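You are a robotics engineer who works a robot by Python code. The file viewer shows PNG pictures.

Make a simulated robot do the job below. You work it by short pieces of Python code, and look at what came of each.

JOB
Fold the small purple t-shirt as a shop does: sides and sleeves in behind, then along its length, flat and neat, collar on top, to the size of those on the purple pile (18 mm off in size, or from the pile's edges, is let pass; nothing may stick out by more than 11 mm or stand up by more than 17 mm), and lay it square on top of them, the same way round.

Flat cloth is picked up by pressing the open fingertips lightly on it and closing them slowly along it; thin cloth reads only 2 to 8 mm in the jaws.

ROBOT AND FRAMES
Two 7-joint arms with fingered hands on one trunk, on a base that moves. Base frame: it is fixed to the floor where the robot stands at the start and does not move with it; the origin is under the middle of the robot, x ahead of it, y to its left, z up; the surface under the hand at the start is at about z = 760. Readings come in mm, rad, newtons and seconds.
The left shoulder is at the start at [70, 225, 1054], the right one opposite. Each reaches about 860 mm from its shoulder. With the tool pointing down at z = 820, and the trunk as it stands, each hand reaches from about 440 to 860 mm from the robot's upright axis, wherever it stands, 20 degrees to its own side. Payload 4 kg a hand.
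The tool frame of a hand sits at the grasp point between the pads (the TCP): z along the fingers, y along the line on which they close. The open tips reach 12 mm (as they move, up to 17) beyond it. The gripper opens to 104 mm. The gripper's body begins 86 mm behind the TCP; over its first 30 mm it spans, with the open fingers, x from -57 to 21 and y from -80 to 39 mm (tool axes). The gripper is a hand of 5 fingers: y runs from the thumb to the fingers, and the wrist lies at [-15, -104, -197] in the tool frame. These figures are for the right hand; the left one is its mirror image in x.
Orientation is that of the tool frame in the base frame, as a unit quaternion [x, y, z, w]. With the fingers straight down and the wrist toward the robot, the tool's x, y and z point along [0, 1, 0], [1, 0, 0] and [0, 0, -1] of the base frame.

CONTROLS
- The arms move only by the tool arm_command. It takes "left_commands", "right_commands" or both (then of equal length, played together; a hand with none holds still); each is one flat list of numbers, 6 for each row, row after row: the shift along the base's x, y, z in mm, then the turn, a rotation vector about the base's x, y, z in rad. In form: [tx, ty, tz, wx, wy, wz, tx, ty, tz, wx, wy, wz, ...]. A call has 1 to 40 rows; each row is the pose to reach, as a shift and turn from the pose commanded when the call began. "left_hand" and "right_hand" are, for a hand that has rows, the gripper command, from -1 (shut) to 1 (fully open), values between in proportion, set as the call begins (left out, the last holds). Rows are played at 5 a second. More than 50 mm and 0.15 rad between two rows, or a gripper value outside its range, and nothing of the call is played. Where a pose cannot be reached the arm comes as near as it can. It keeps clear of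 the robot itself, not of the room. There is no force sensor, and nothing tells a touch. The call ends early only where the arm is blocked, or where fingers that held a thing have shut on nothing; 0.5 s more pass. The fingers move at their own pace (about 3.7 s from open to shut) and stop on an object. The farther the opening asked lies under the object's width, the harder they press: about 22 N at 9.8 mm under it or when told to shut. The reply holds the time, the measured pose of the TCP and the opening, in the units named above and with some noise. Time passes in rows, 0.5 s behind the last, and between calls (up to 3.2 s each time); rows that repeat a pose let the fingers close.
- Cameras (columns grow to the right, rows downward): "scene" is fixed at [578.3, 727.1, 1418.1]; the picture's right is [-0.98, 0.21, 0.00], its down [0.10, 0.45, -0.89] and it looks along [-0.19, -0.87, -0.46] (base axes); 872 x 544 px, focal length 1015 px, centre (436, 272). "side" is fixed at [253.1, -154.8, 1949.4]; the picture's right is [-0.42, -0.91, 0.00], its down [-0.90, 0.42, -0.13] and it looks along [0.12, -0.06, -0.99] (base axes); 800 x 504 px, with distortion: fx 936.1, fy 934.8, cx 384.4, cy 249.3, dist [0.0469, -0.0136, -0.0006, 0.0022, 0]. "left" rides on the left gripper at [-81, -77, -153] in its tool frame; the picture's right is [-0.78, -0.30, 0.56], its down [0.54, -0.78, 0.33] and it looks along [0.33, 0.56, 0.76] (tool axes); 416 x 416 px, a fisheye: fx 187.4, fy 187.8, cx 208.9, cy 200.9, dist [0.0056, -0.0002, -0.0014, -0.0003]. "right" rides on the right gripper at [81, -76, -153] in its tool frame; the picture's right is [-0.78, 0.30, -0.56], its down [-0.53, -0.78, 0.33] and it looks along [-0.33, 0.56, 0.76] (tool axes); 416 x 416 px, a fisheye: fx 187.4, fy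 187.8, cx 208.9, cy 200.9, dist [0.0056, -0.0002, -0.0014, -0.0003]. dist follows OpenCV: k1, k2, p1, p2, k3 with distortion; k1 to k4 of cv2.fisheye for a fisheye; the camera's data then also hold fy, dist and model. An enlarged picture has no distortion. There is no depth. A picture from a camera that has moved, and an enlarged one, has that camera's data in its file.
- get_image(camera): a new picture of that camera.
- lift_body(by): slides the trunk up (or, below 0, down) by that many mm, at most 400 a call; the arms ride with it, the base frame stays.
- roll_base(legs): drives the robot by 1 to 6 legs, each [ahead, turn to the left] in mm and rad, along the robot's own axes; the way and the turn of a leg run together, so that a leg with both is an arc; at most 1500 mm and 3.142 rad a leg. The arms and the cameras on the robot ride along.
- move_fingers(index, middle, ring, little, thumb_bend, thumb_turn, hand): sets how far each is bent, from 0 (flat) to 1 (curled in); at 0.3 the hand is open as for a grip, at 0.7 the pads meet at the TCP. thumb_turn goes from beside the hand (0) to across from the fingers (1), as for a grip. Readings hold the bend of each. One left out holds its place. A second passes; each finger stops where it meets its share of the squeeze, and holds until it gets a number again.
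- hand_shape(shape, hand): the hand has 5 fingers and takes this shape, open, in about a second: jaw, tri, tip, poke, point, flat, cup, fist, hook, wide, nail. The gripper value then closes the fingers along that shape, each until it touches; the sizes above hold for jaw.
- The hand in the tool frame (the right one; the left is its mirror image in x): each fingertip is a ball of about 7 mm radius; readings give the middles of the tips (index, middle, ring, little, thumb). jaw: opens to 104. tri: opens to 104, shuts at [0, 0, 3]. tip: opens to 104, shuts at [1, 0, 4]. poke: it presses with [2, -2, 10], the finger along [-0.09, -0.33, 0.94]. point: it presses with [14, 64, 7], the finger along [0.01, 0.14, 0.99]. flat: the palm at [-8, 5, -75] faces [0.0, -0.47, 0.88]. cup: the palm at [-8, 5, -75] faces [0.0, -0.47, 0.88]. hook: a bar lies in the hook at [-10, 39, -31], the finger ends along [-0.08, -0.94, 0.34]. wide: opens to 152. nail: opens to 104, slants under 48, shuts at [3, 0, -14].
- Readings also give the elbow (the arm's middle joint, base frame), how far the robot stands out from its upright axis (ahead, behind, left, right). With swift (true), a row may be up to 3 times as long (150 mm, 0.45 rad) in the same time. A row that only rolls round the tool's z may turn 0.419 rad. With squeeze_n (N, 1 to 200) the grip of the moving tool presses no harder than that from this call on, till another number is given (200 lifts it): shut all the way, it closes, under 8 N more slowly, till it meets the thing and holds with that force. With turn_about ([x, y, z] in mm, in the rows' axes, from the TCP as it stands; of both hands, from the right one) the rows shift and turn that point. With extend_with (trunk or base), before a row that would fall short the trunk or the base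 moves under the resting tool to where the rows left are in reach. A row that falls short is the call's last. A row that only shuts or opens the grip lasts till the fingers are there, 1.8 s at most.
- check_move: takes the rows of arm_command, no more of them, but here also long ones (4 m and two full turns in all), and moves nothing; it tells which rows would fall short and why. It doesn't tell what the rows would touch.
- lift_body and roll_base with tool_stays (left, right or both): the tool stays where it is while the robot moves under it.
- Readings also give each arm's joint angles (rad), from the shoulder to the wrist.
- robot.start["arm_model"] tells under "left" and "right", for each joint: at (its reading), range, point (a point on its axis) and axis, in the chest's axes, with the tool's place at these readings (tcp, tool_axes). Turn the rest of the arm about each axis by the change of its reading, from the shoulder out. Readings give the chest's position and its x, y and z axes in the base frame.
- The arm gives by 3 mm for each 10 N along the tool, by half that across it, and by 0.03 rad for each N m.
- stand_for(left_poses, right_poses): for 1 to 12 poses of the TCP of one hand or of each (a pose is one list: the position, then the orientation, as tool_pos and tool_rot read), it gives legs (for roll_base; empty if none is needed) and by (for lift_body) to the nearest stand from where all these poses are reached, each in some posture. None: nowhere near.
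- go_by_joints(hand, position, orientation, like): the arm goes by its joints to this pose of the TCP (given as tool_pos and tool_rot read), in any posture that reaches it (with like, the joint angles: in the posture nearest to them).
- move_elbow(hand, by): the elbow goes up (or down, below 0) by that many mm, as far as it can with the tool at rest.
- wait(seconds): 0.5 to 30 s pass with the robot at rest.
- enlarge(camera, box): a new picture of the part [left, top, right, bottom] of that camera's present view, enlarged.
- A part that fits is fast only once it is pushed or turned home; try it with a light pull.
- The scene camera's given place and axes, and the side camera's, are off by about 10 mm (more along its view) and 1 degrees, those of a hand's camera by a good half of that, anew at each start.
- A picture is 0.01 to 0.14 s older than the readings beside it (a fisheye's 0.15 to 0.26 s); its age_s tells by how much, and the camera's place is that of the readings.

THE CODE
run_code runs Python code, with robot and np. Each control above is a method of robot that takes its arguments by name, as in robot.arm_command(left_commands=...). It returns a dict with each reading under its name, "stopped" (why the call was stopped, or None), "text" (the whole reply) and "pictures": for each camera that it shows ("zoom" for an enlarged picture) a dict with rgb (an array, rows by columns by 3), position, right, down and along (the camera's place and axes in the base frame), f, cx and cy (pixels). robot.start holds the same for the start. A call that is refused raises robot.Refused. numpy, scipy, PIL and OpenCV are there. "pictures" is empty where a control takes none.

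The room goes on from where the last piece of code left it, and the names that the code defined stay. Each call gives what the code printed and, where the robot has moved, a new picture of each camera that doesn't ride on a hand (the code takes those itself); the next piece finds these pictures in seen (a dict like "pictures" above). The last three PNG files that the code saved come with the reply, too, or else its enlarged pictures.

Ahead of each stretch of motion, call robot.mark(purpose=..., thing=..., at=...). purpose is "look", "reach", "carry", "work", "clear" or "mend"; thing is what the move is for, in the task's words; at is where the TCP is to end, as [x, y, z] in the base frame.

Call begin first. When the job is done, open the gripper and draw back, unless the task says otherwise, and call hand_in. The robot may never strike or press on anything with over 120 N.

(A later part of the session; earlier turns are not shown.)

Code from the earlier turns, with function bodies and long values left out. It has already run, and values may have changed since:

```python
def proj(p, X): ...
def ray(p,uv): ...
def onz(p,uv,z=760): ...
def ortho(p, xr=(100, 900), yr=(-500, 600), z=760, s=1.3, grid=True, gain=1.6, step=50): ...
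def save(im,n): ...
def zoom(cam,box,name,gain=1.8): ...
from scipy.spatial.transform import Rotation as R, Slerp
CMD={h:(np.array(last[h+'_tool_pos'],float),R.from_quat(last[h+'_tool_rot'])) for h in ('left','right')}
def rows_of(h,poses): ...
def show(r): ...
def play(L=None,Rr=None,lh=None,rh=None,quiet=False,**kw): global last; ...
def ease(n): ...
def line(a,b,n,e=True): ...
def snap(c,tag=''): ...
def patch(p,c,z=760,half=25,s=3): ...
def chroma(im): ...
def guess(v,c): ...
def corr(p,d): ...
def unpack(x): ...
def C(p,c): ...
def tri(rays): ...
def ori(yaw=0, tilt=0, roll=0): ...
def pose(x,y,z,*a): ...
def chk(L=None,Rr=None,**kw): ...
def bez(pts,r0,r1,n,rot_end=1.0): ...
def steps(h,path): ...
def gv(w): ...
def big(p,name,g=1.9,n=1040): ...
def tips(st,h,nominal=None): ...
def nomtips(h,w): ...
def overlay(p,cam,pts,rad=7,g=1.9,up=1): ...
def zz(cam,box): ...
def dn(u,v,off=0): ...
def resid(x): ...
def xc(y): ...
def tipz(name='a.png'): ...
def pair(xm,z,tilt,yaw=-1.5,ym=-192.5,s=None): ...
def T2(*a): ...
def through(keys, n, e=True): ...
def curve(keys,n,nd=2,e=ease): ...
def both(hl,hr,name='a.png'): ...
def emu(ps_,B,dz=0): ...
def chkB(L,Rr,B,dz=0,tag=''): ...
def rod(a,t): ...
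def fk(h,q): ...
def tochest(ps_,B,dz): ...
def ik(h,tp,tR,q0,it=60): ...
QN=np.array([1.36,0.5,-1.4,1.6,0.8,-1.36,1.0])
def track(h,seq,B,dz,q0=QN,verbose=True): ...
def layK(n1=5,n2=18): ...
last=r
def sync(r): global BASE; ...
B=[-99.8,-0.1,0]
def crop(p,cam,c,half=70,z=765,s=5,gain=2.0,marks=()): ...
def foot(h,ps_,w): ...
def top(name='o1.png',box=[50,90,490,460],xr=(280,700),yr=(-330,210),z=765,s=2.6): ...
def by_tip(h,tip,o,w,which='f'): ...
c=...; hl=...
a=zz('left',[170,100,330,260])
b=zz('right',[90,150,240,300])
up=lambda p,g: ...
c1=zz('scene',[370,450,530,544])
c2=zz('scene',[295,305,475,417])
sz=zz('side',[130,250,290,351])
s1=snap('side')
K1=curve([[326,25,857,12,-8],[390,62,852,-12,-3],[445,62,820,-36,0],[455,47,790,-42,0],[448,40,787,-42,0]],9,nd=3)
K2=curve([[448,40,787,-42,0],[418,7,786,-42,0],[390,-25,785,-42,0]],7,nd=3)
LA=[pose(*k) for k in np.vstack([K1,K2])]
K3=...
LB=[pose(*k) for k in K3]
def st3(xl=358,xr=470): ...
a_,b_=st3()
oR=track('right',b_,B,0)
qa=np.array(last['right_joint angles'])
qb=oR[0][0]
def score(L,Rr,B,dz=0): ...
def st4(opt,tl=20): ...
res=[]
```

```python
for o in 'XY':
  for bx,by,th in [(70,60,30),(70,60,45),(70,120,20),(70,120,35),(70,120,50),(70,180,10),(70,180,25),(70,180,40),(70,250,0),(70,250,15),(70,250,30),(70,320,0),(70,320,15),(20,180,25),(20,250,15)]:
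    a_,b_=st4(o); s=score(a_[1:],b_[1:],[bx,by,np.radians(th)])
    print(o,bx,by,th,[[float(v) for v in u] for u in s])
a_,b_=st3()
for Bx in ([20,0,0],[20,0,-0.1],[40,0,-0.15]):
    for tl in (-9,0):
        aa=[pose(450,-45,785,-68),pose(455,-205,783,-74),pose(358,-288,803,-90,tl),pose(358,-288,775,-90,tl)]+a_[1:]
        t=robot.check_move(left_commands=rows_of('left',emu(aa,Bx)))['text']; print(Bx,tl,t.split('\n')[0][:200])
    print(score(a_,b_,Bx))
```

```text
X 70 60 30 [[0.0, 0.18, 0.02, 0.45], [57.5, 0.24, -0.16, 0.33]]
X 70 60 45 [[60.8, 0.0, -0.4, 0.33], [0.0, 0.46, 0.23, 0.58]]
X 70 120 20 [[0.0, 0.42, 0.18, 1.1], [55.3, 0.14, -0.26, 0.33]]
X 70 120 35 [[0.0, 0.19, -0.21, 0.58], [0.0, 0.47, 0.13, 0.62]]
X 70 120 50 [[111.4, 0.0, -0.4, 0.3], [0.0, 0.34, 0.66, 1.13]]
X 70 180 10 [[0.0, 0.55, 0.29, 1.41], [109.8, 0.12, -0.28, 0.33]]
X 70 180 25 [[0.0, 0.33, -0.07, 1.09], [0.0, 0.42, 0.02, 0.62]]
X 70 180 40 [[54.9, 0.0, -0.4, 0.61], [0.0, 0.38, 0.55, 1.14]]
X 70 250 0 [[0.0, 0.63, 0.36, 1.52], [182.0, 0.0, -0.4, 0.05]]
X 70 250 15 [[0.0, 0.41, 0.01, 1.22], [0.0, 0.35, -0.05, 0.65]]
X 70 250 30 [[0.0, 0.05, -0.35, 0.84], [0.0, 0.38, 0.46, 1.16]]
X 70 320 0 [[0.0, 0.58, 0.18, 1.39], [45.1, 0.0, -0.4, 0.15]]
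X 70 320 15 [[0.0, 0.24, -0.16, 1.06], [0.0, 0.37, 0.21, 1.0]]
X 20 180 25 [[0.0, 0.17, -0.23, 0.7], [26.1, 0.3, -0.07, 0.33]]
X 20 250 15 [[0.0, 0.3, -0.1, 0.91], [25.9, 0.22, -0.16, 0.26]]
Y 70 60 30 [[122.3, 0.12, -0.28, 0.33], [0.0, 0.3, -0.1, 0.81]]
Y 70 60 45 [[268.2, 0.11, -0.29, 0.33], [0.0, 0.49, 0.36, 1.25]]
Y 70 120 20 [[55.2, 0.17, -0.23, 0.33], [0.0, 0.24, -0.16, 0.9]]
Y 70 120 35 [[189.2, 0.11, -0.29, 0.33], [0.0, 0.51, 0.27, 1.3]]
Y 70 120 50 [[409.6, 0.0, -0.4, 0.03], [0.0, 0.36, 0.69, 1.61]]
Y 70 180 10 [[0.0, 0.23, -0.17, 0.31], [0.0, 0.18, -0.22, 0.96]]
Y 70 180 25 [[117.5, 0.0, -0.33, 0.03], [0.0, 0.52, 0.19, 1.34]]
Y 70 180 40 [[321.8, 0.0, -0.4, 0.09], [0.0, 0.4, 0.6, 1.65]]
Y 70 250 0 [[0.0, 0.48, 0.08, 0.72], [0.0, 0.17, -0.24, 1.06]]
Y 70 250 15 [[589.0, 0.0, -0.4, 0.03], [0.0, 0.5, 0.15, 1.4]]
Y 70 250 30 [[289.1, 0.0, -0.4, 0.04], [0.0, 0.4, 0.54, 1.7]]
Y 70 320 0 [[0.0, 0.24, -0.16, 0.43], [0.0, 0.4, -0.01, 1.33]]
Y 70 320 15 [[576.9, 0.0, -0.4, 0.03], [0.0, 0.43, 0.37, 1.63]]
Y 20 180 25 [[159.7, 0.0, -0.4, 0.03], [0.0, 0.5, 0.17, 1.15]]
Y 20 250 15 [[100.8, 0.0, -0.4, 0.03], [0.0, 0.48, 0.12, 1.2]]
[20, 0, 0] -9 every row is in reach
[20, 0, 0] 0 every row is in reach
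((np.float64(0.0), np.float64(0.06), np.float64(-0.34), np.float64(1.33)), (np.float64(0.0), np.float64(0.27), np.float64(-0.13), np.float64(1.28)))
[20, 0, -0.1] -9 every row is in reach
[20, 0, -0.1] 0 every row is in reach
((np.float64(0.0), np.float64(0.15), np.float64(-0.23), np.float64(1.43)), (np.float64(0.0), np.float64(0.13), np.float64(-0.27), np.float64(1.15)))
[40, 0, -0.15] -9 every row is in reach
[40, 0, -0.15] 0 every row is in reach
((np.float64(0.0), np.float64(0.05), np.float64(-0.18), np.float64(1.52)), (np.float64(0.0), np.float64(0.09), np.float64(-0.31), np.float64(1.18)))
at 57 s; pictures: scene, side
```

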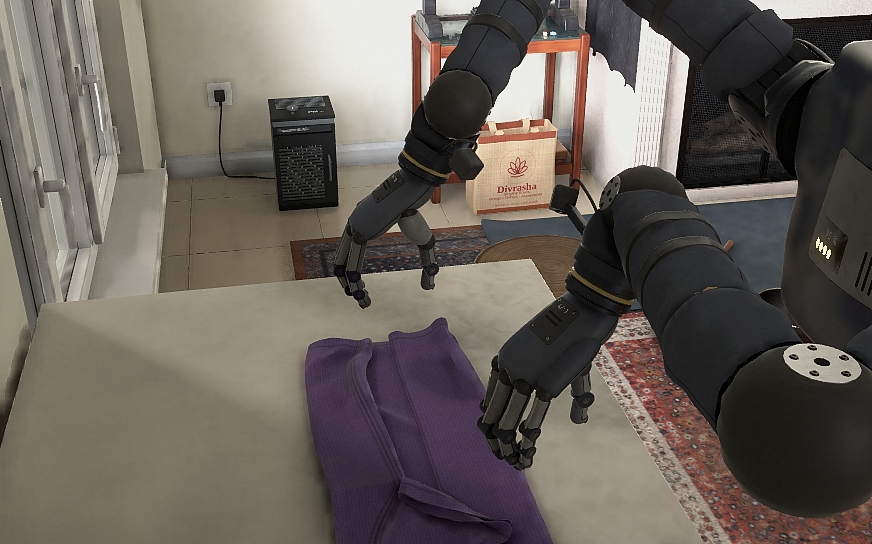

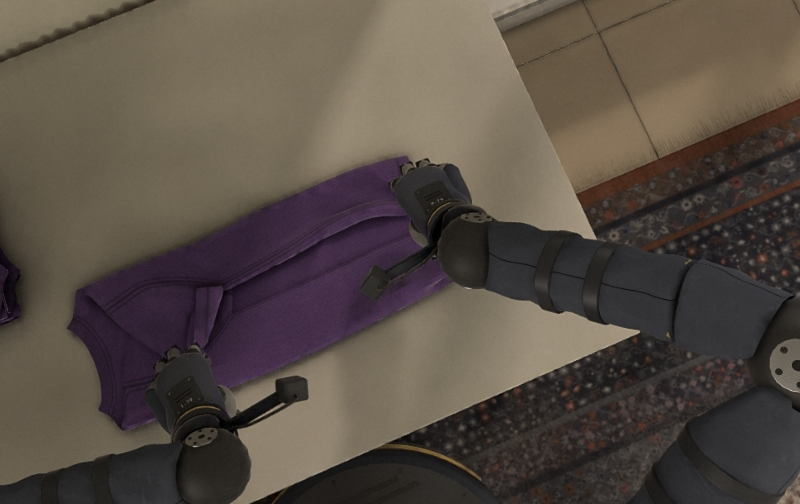

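```python
robot.mark(purpose='reach',thing='purple t-shirt, cuff and hem (stand nearer)',at=[436,4,857])
r=robot.roll_base(legs=[[110,-0.05]]); last=r; sync(r); show(r); print(r['robot x, y, heading'],r['chest axes'])
def baseof(r):
    ax=np.array(r['chest axes']); return [r['chest position'][0],r['chest position'][1],float(np.arctan2(ax[0][1],ax[0][0]))]
B=baseof(r); print(B)
tR=pose(470,-330,870,90,9)
q,err,mg,_=ik('right',*tochest(tR,B,0),QN); print(np.round(q,2),err)
qa=np.array(last['right_joint angles'])
for t in np.linspace(0,1,7):
    p,Rm,pts,_=fk('right',qa*(1-t)+q*t); print(np.round(R.from_euler('z',B[2]).apply(p)+[B[0],B[1],1064]))
qR=q
```

```text
left pos [435.7   1.1 856. ] err [0. 0. 0.] [0. 0. 0.] w 60.5 q [1.614, 0.391, -1.588, 2.14, 1.131, -1.735, 1.923] elb [407.0, 310.0, 1068.0]
right pos [ 500.7 -300.   849.1] err [0. 0. 0.] [0. 0. 0.] w 59.3 q [-0.705, 2.302, 0.449, 2.059, 1.365, -0.716, 1.173] elb [216.0, -478.0, 1215.0]
stopped None clock 58.5 chest [10.2, -2.7, 1059.4]
[11.7, -0.5, -0.049] [[0.9988, -0.0493, -0.0015], [0.0493, 0.9988, 0.0001], [0.0015, -0.0001, 1.0]]
[10.2, -2.7, -0.0493192043861432]
[ 1.18  1.19 -1.09  1.59  2.2  -1.44 -1.27] 3.6520190100701695e-13
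[ 501. -300.  850.]
[ 480. -425.  886.]
[ 436. -491.  887.]
[ 410. -498.  863.]
[ 414. -462.  842.]
[ 439. -400.  843.]
[ 470. -330.  870.]
at 58 s; pictures: scene, side
```

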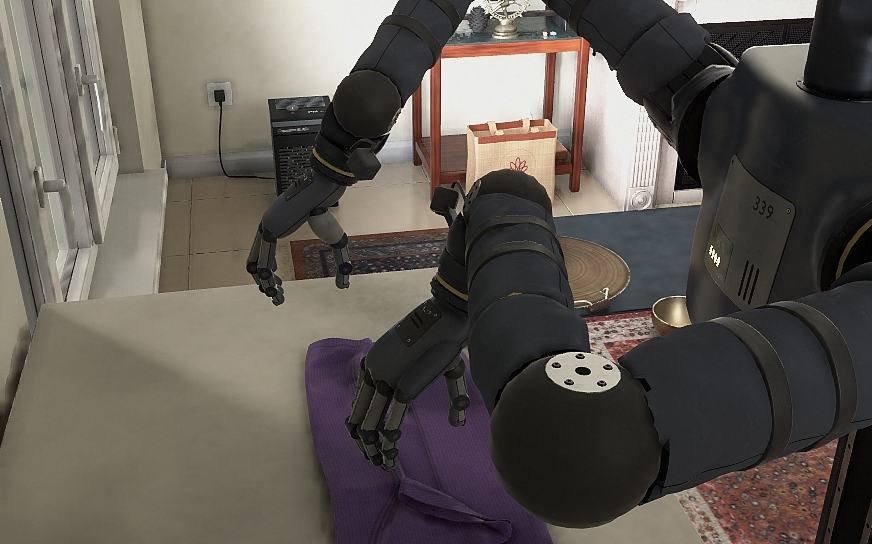

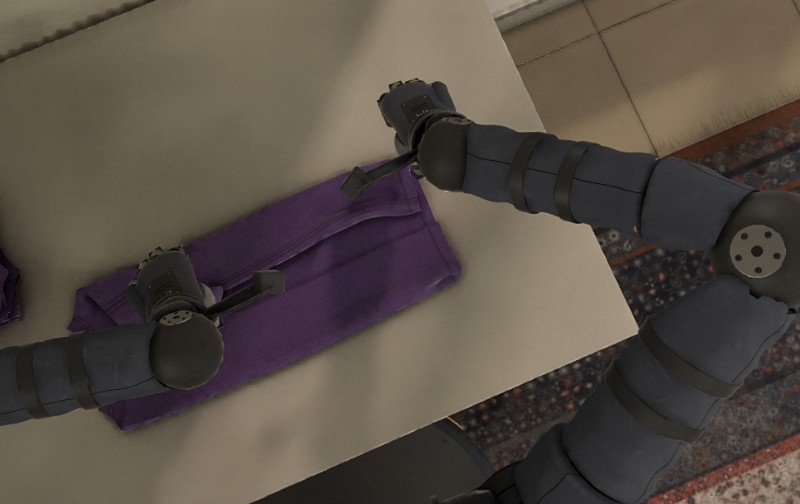

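```python
robot.mark(purpose='reach',thing='purple t-shirt, far hem corner',at=[470,-335,865])
tR=pose(470,-335,865,90,9)
r=robot.go_by_joints(hand='right',position=[float(v) for v in tR[0]],orientation=[float(v) for v in tR[1].as_quat()],like=[float(v) for v in qR]); last=r
CMD['right']=tR; show(r)
top();
```

```text
left pos [434.6   1.1 856.6] err [-1.1  0.   0.6] [ 0.    -0.003  0.   ] w 60.5 q [1.614, 0.391, -1.59, 2.14, 1.129, -1.735, 1.925] elb [407.0, 310.0, 1068.0]
right pos [ 470.4 -334.7  864.6] err [ 0.4  0.3 -0.4] [-0.001 -0.004 -0.004] w 59.3 q [1.114, 1.185, -1.016, 1.576, 2.169, -1.452, -1.281] elb [183.0, -536.0, 1003.0]
stopped None clock 62.6 chest [8.9, -2.8, 1060.2]
at 63 s; pictures: scene, side, o1.png
```

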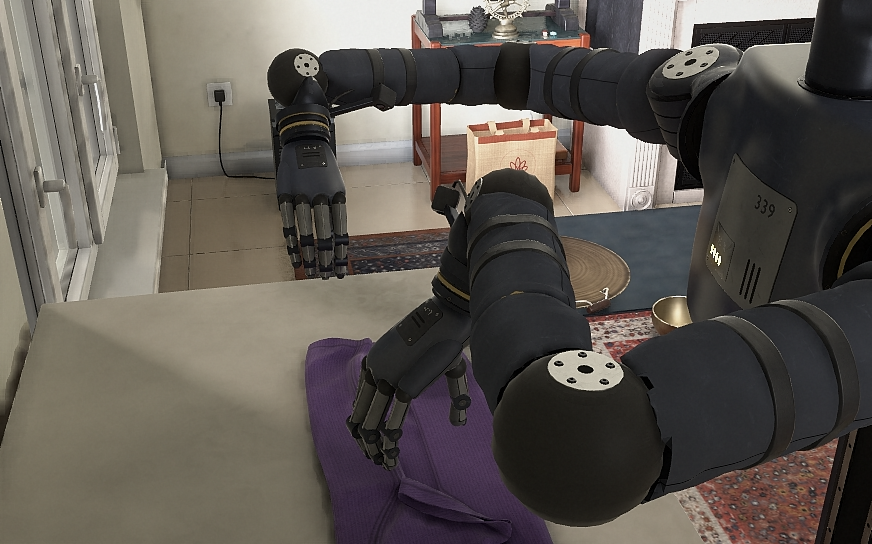

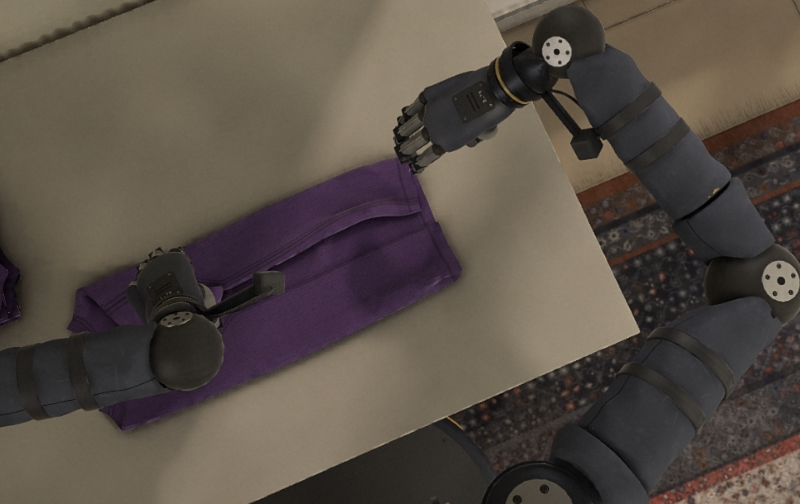

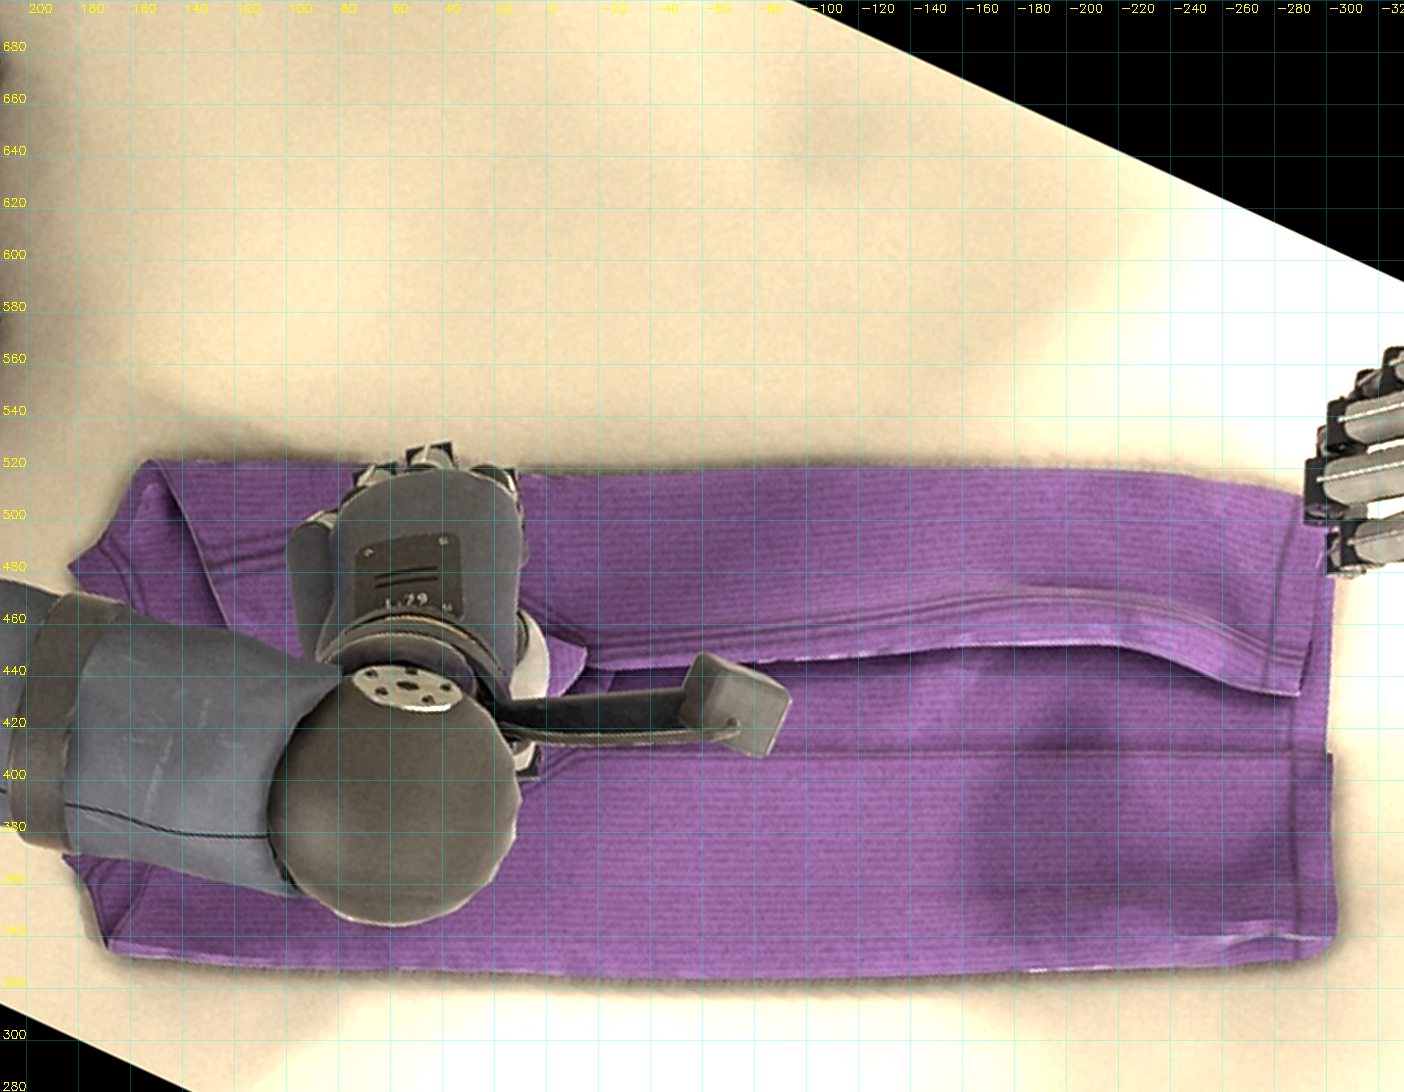

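```python
K1=curve([[435,1,856,9,-8],[452,32,835,-15,-4],[459,49,805,-38,0],[454,46,789,-42,0],[448,40,787,-42,0]],9,nd=3)
K2=curve([[448,40,787,-42,0],[418,7,786,-42,0],[390,-25,785,-42,0],[384,-32,790,-43,0],[388,-36,815,-48,0]],11,nd=3)
LA=[pose(*k) for k in np.vstack([K1,K2])]
print(steps('left',LA))
if steps('left',LA)[1]>0.149:
    K1=curve([[435,1,856,9,-8],[452,32,835,-15,-4],[459,49,805,-38,0],[454,46,789,-42,0],[448,40,787,-42,0]],11,nd=3); LA=[pose(*k) for k in np.vstack([K1,K2])]; print(steps('left',LA))
robot.mark(purpose='work',thing='purple t-shirt: stroke the sleeve cuff flat',at=[390,-25,785])
r=play(LA,lh=gv(32))
top(); hl=snap('left','str1'); big(hl,'l.png')
c=zz('scene',[220,290,600,544]); save(np.clip(c['rgb']*2.0,0,255).astype(np.uint8),'z1.png')
```

```text
(np.float64(15.4), 0.191)
(np.float64(14.7), 0.158)
Traceback (most recent call last):
  File "code43", line 9, in <module>
    r=play(LA,lh=gv(32))
  File "code4", line 24, in play
    r=robot.arm_command(**a,**kw); last=r
Refused: row 6 steps farther than a row can; nothing moved
at 63 s; pictures: scene, side
```

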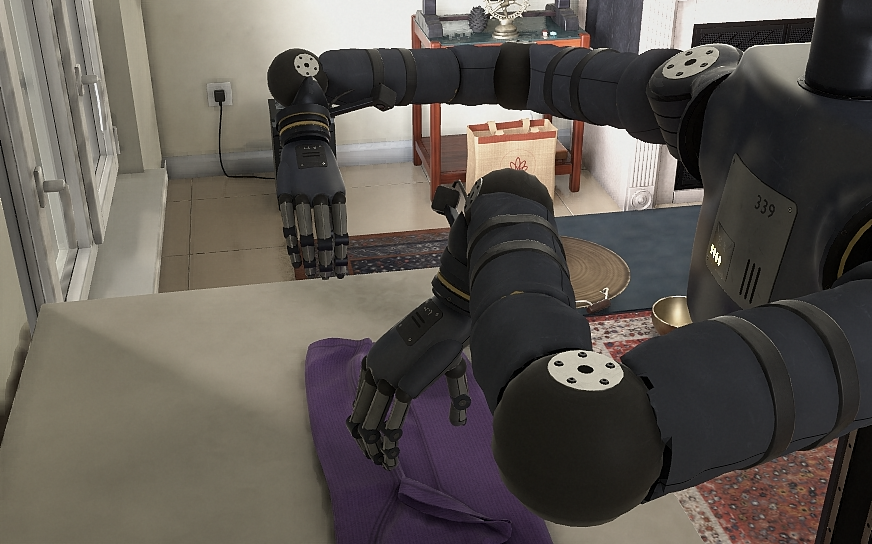

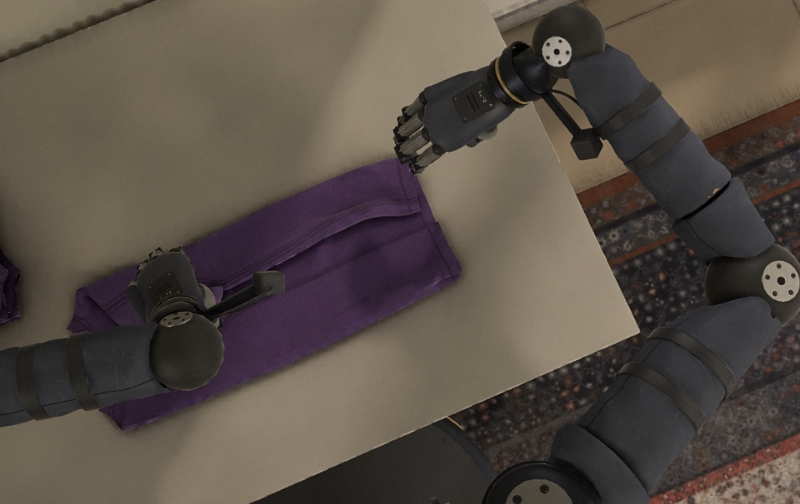

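```python
K1=curve([[435,1,856],[452,32,835],[459,49,805],[454,46,789],[448,40,787]],9,nd=3)
LA=[pose(*k,9-51*min(1,(i+1)/8),-8+8*min(1,(i+1)/8)) for i,k in enumerate(K1)]+[pose(*k) for k in K2]
print(steps('left',LA))
r=play(LA,lh=gv(32))
top(); hl=snap('left','str1'); big(hl,'l.png')
c=zz('scene',[220,290,600,544]); save(np.clip(c['rgb']*2.0,0,255).astype(np.uint8),'z1.png')
```

```text
(np.float64(15.4), 0.116)
left pos [387.  -36.2 815.8] err [-1.  -0.2  0.8] [-0.002 -0.001  0.002] w 32.0 q [1.503, 0.534, -1.688, 2.314, 0.843, -1.18, 1.141] elb [390.0, 355.0, 1033.0]
right pos [ 470.2 -335.   864.8] err [ 0.2  0.  -0.2] [-0.001 -0.002 -0.002] w 59.3 q [1.114, 1.185, -1.016, 1.574, 2.169, -1.456, -1.283] elb [183.0, -536.0, 1003.0]
stopped None clock 67.1 chest [8.9, -2.7, 1060.3]
at 67 s; pictures: scene, side, o1.png, l.png, z1.png
```

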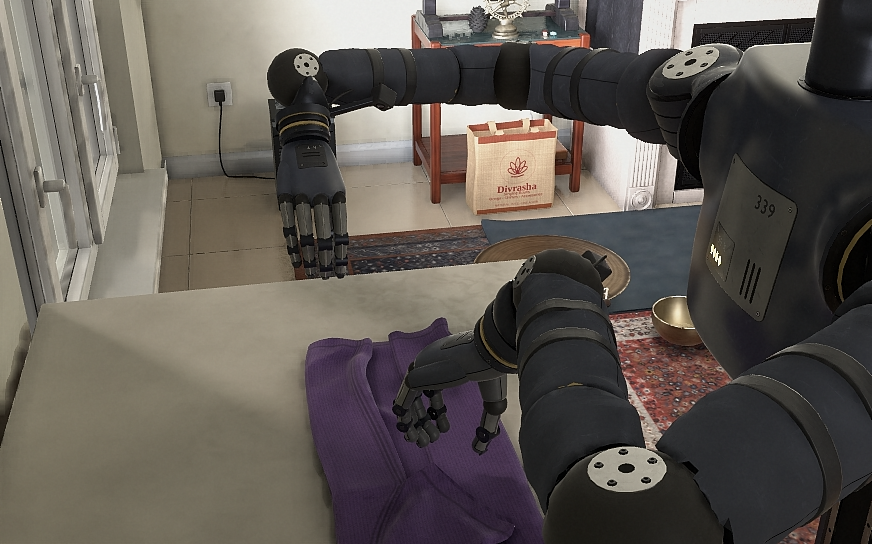

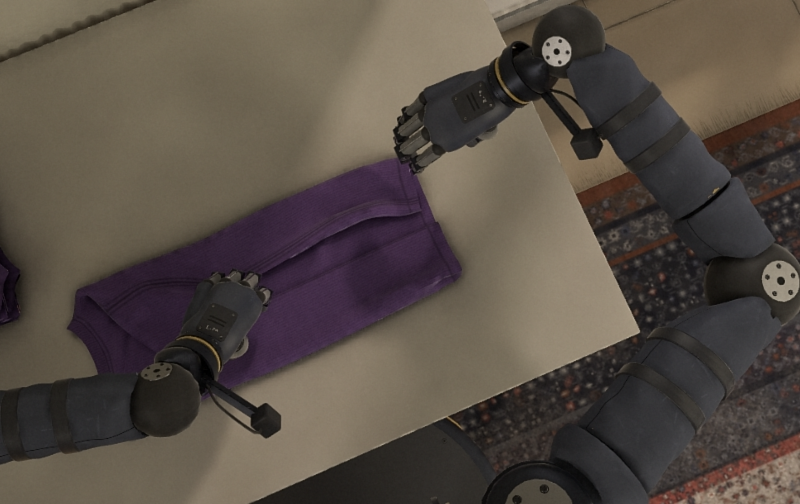

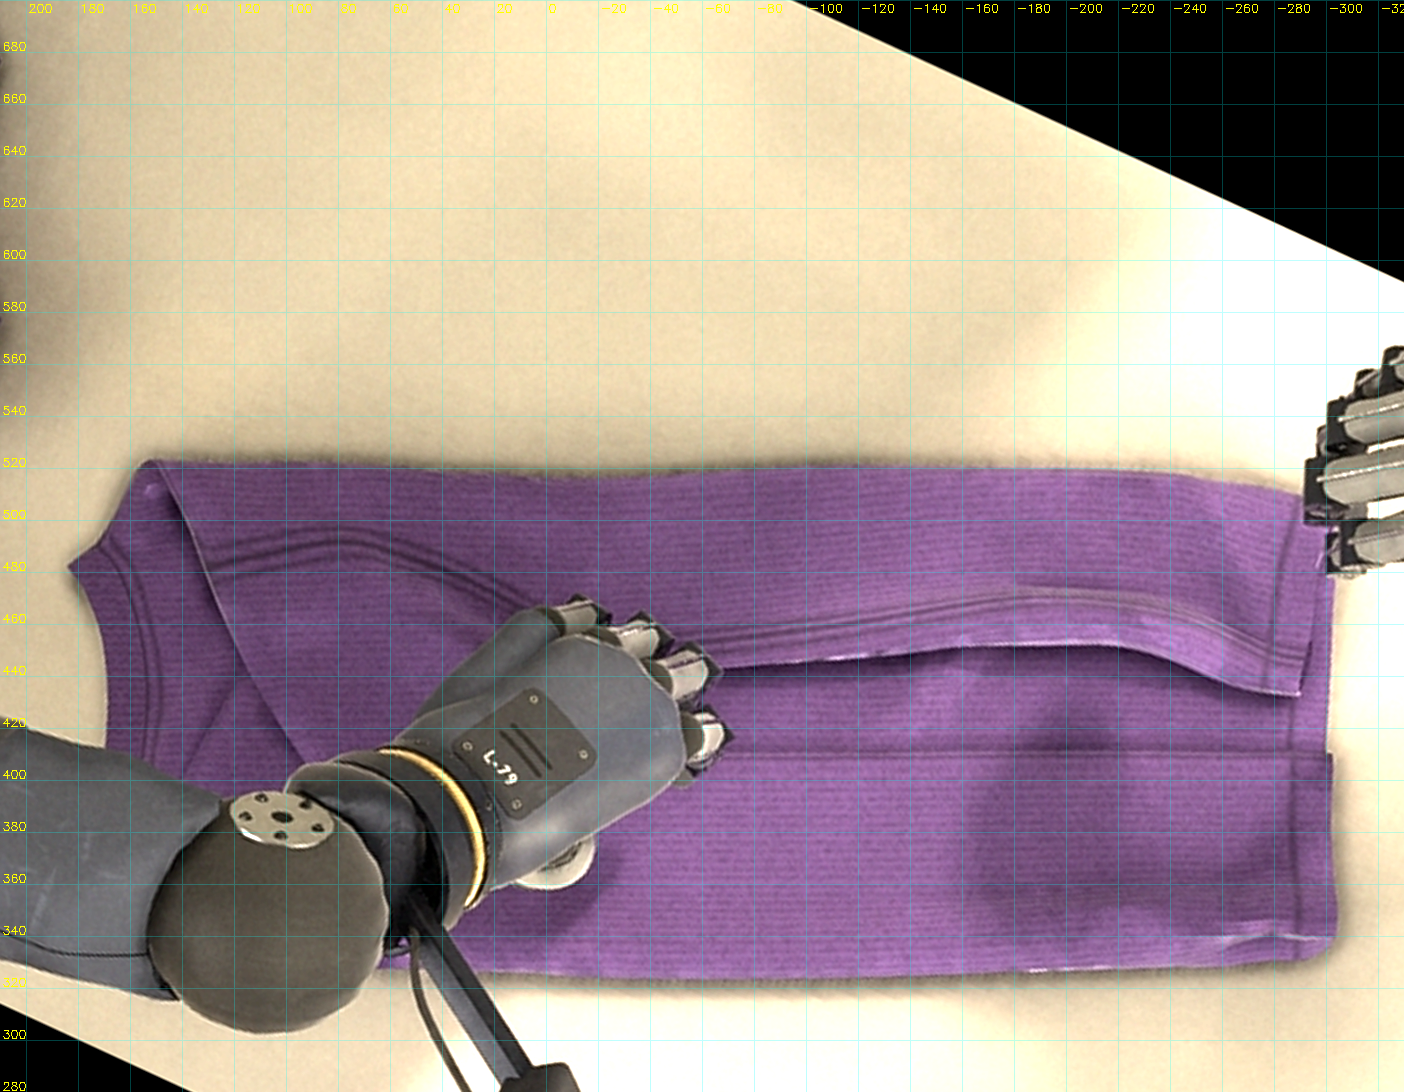

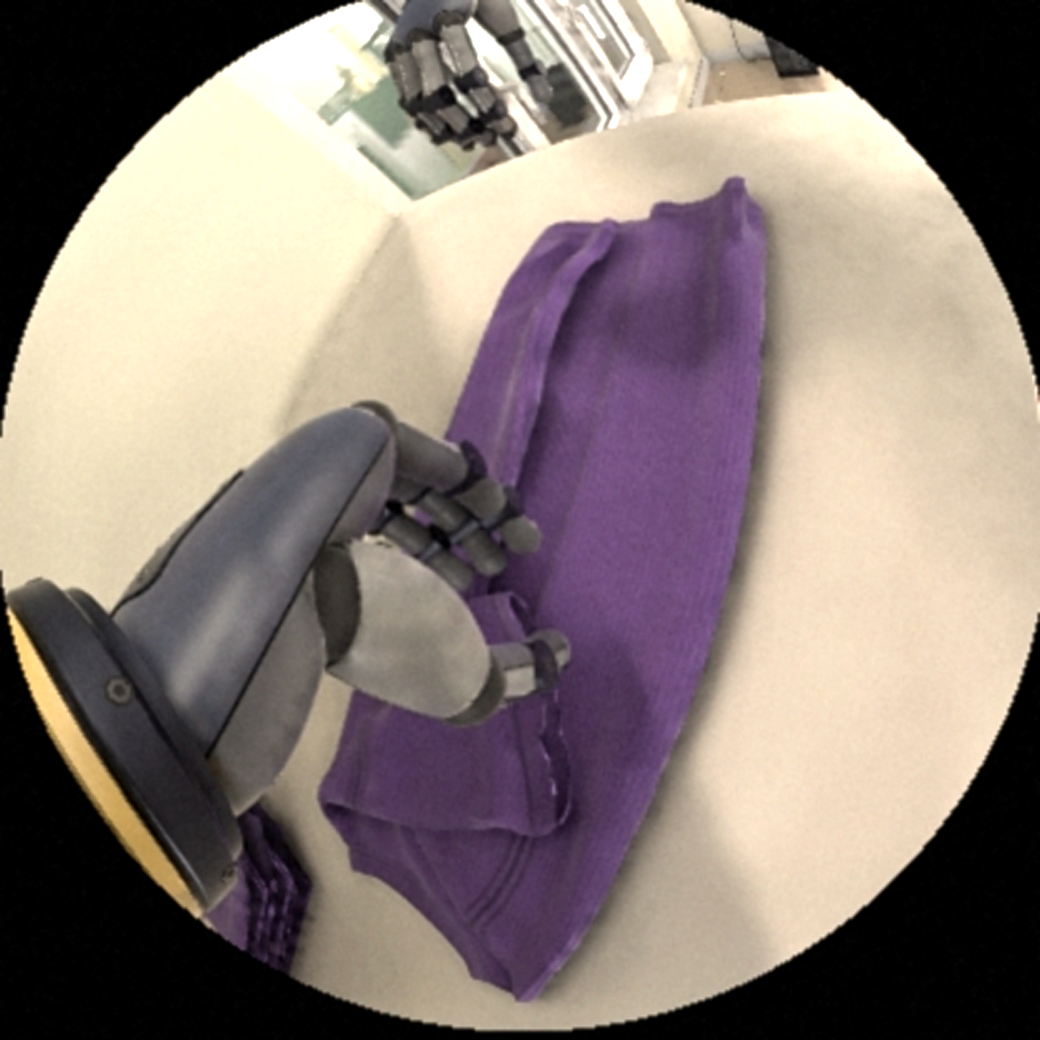

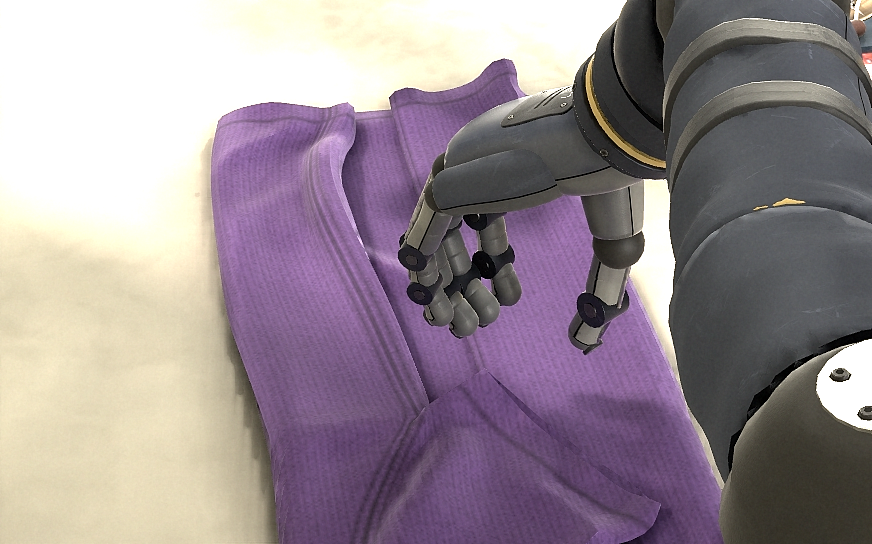

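```python
W=32
def inner(h): return 't' if h=='left' else 'f'
hovL=by_tip('left',[358,-262,795],ori(-90,-5),W,'t'); hovR=by_tip('right',[472,-262,795],ori(90,5),W,'f')
print(hovL[0],hovR[0])
K3=curve([[388,-36,815,-48,0],[425,-30,808,-62,0],[449,-38,790,-74,0],[451,-62,783,-78,0],[454,-130,782.5,-80,0],[458,-200,782.5,-80,0],[445,-212,800,-82,-1],[395,-222,818,-86,-3],[362,-258,815,-90,-5],[*hovL[0],-90,-5]],30,nd=3)
LB=[pose(*k) for k in K3]
Rr=[CMD['right']]*22+bez([CMD['right'][0],[470,-290,850],hovR[0]],CMD['right'][1],hovR[1],8)
print(steps('left',LB),steps('right',Rr)); t=chk(LB,Rr)
if t.startswith('every'):
    robot.mark(purpose='reach',thing='purple t-shirt, both hem corners (smoothing the side edge on the way)',at=[float(v) for v in hovL[0]])
    r=play(LB,Rr,rh=gv(W))
    top(); a,b=tipz('a.png'); hl=snap('left','hov3'); hr=snap('right','hov3'); both(hl,hr,'b.png')
```

```text
[ 358.         -285.45537255  795.75861635] [ 469.5        -285.55124386  796.85443052]
(np.float64(18.9), 0.091) (np.float64(14.2), 0.011)
every row is in reach
left fingertips at the last pose, as now bent (base frame): [[351.0, -308.0, 790.0], [368.0, -308.0, 790.0], [385.0, -308.0, 794.0], [399.0, -313.0, 807.0], [357.0, -261.0, 795.0]]
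right fingertips at the last pose, as now bent (base frame): [[463.0, -248.0, 796.0], [480.0, -248.0, 796.0], [496.0, -249.0, 800.0], [512.0, -248.0, 812.0], [469.0, -323.0, 791.0]]
left pos [ 356.6 -285.7  795.9] err [-1.4 -0.2  0.1] [-0.003  0.004  0.002] w 32.4 q [1.433, -0.222, -1.63, 1.443, 1.344, -0.97, 0.187] elb [399.0, 111.0, 1013.0]
right pos [ 469.2 -285.8  796.1] err [-0.3 -0.2 -0.8] [-0.001 -0.004 -0.002] w 32.0 q [1.023, 1.112, -1.089, 1.676, 2.012, -1.276, -1.216] elb [197.0, -525.0, 981.0]
stopped None clock 73.7 chest [8.8, -2.8, 1062.9]
at 74 s; pictures: scene, side, o1.png, a.png, b.png
```

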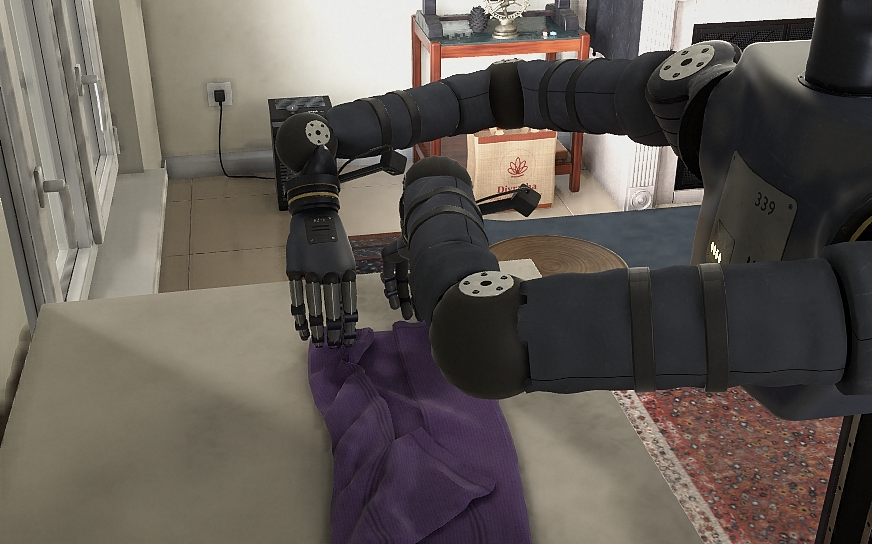

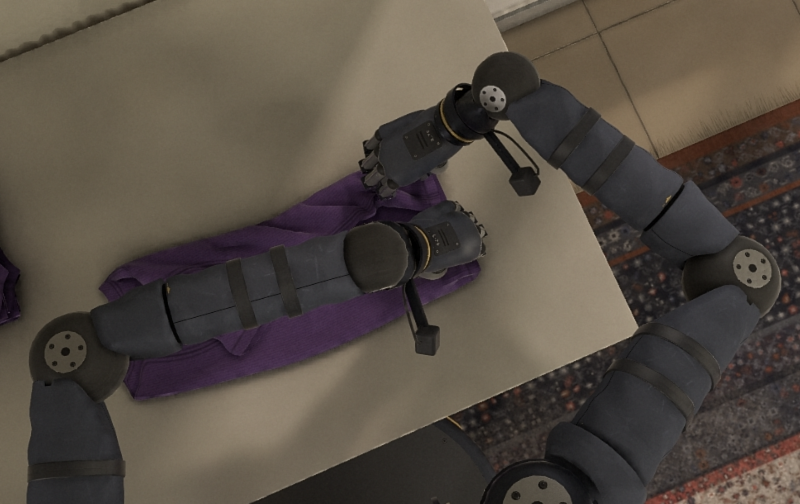

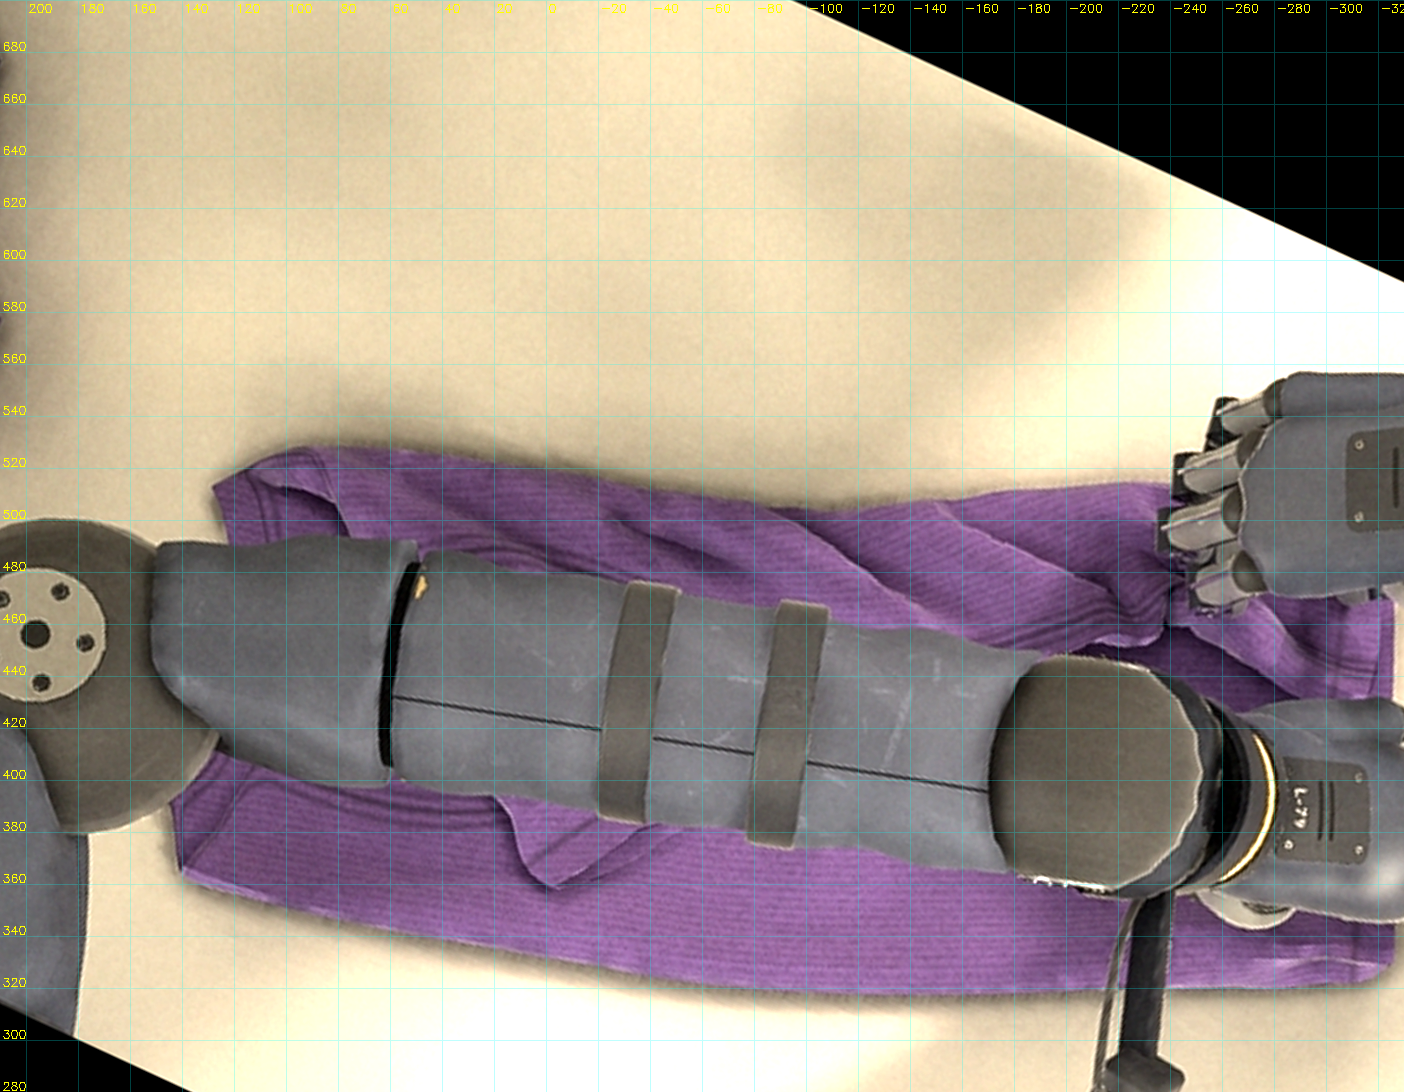

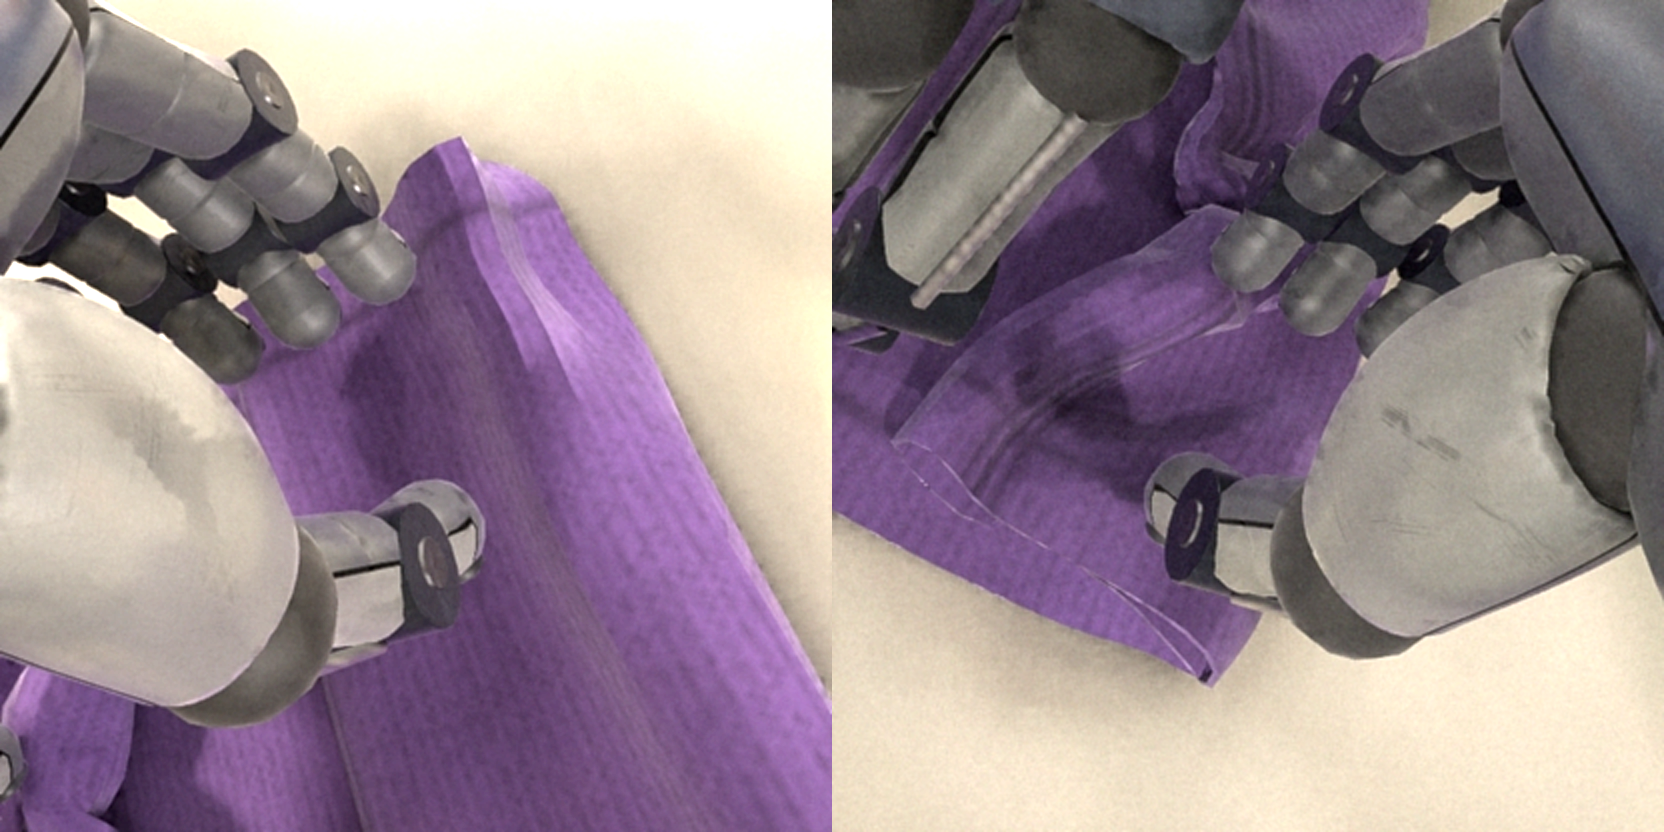

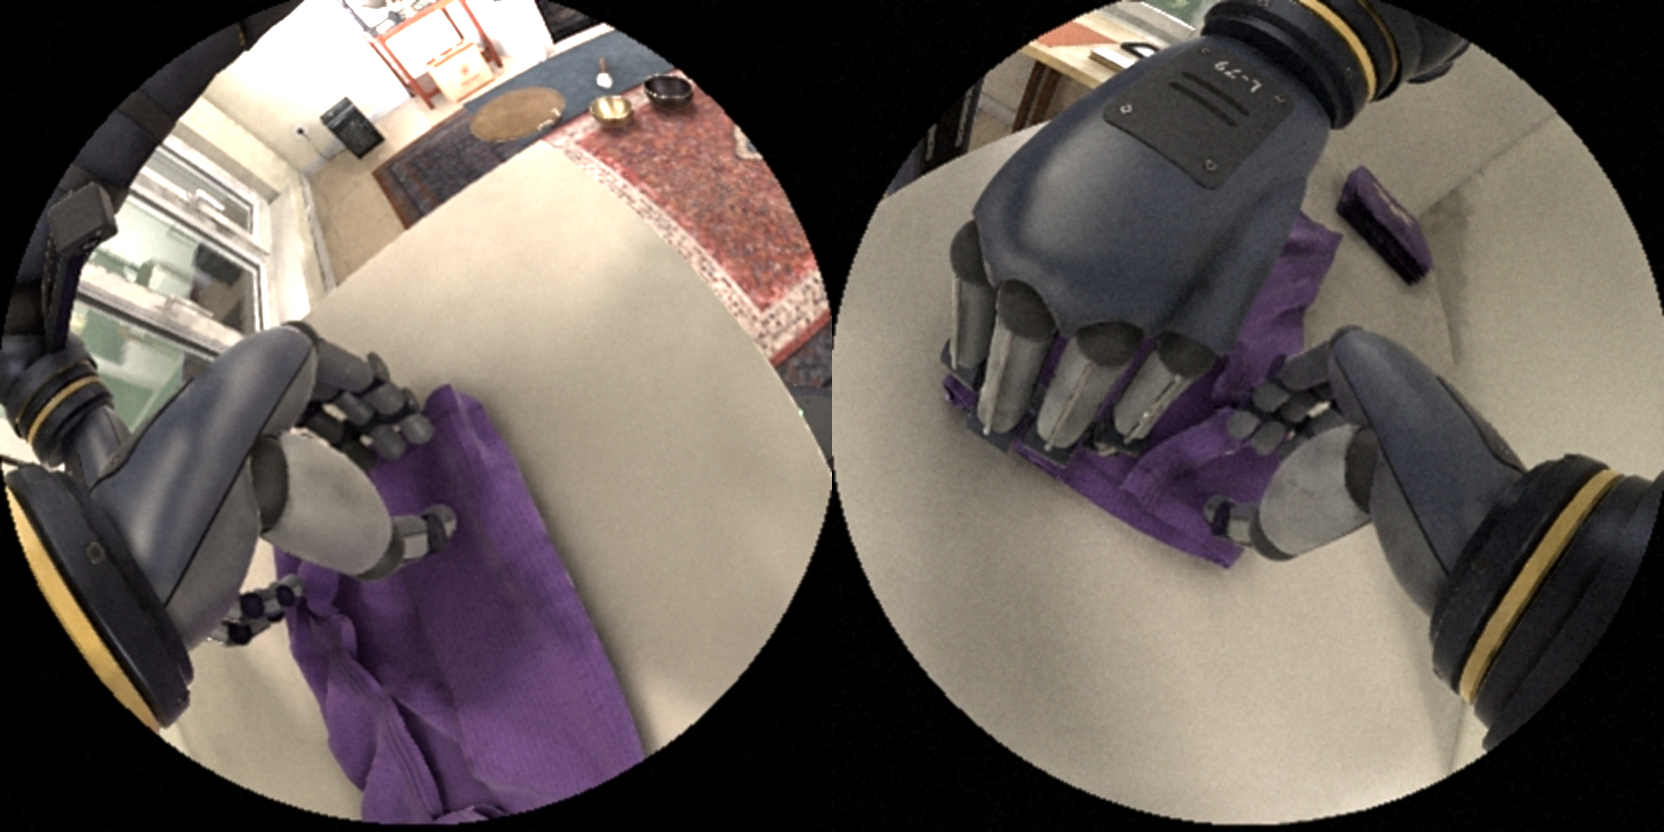

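```python
robot.mark(purpose='mend',thing='purple t-shirt: pull the dragged side straight',at=[450,150,880])
L=bez([CMD['left'][0],[350,-270,880],[400,0,890],[450,150,880]],CMD['left'][1],ori(-60,0),14)
print(steps('left',L)); r=play(L)
zb=top(box=[70,130,500,430],xr=(280,600),yr=(-350,190)); hl=snap('left','m1'); hr=snap('right','m1'); both(hl,hr,'b.png')
c=zz('scene',[220,290,600,544]); save(np.clip(c['rgb']*2.0,0,255).astype(np.uint8),'z1.png')
```

```text
(np.float64(43.2), 0.048)
left pos [448.5 150.3 880.6] err [-1.5  0.3  0.6] [-0.004 -0.001  0.002] w 32.4 q [1.496, 1.194, -1.426, 2.218, 1.574, -0.998, 0.035] elb [244.0, 511.0, 1048.0]
right pos [ 469.6 -285.   797. ] err [0.1 0.6 0.1] [-0.001 -0.004 -0.002] w 32.0 q [1.049, 1.115, -1.115, 1.676, 2.025, -1.271, -1.216] elb [197.0, -526.0, 983.0]
stopped None clock 76.9 chest [8.8, -2.5, 1061.1]
at 77 s; pictures: scene, side, o1.png, b.png, z1.png
```

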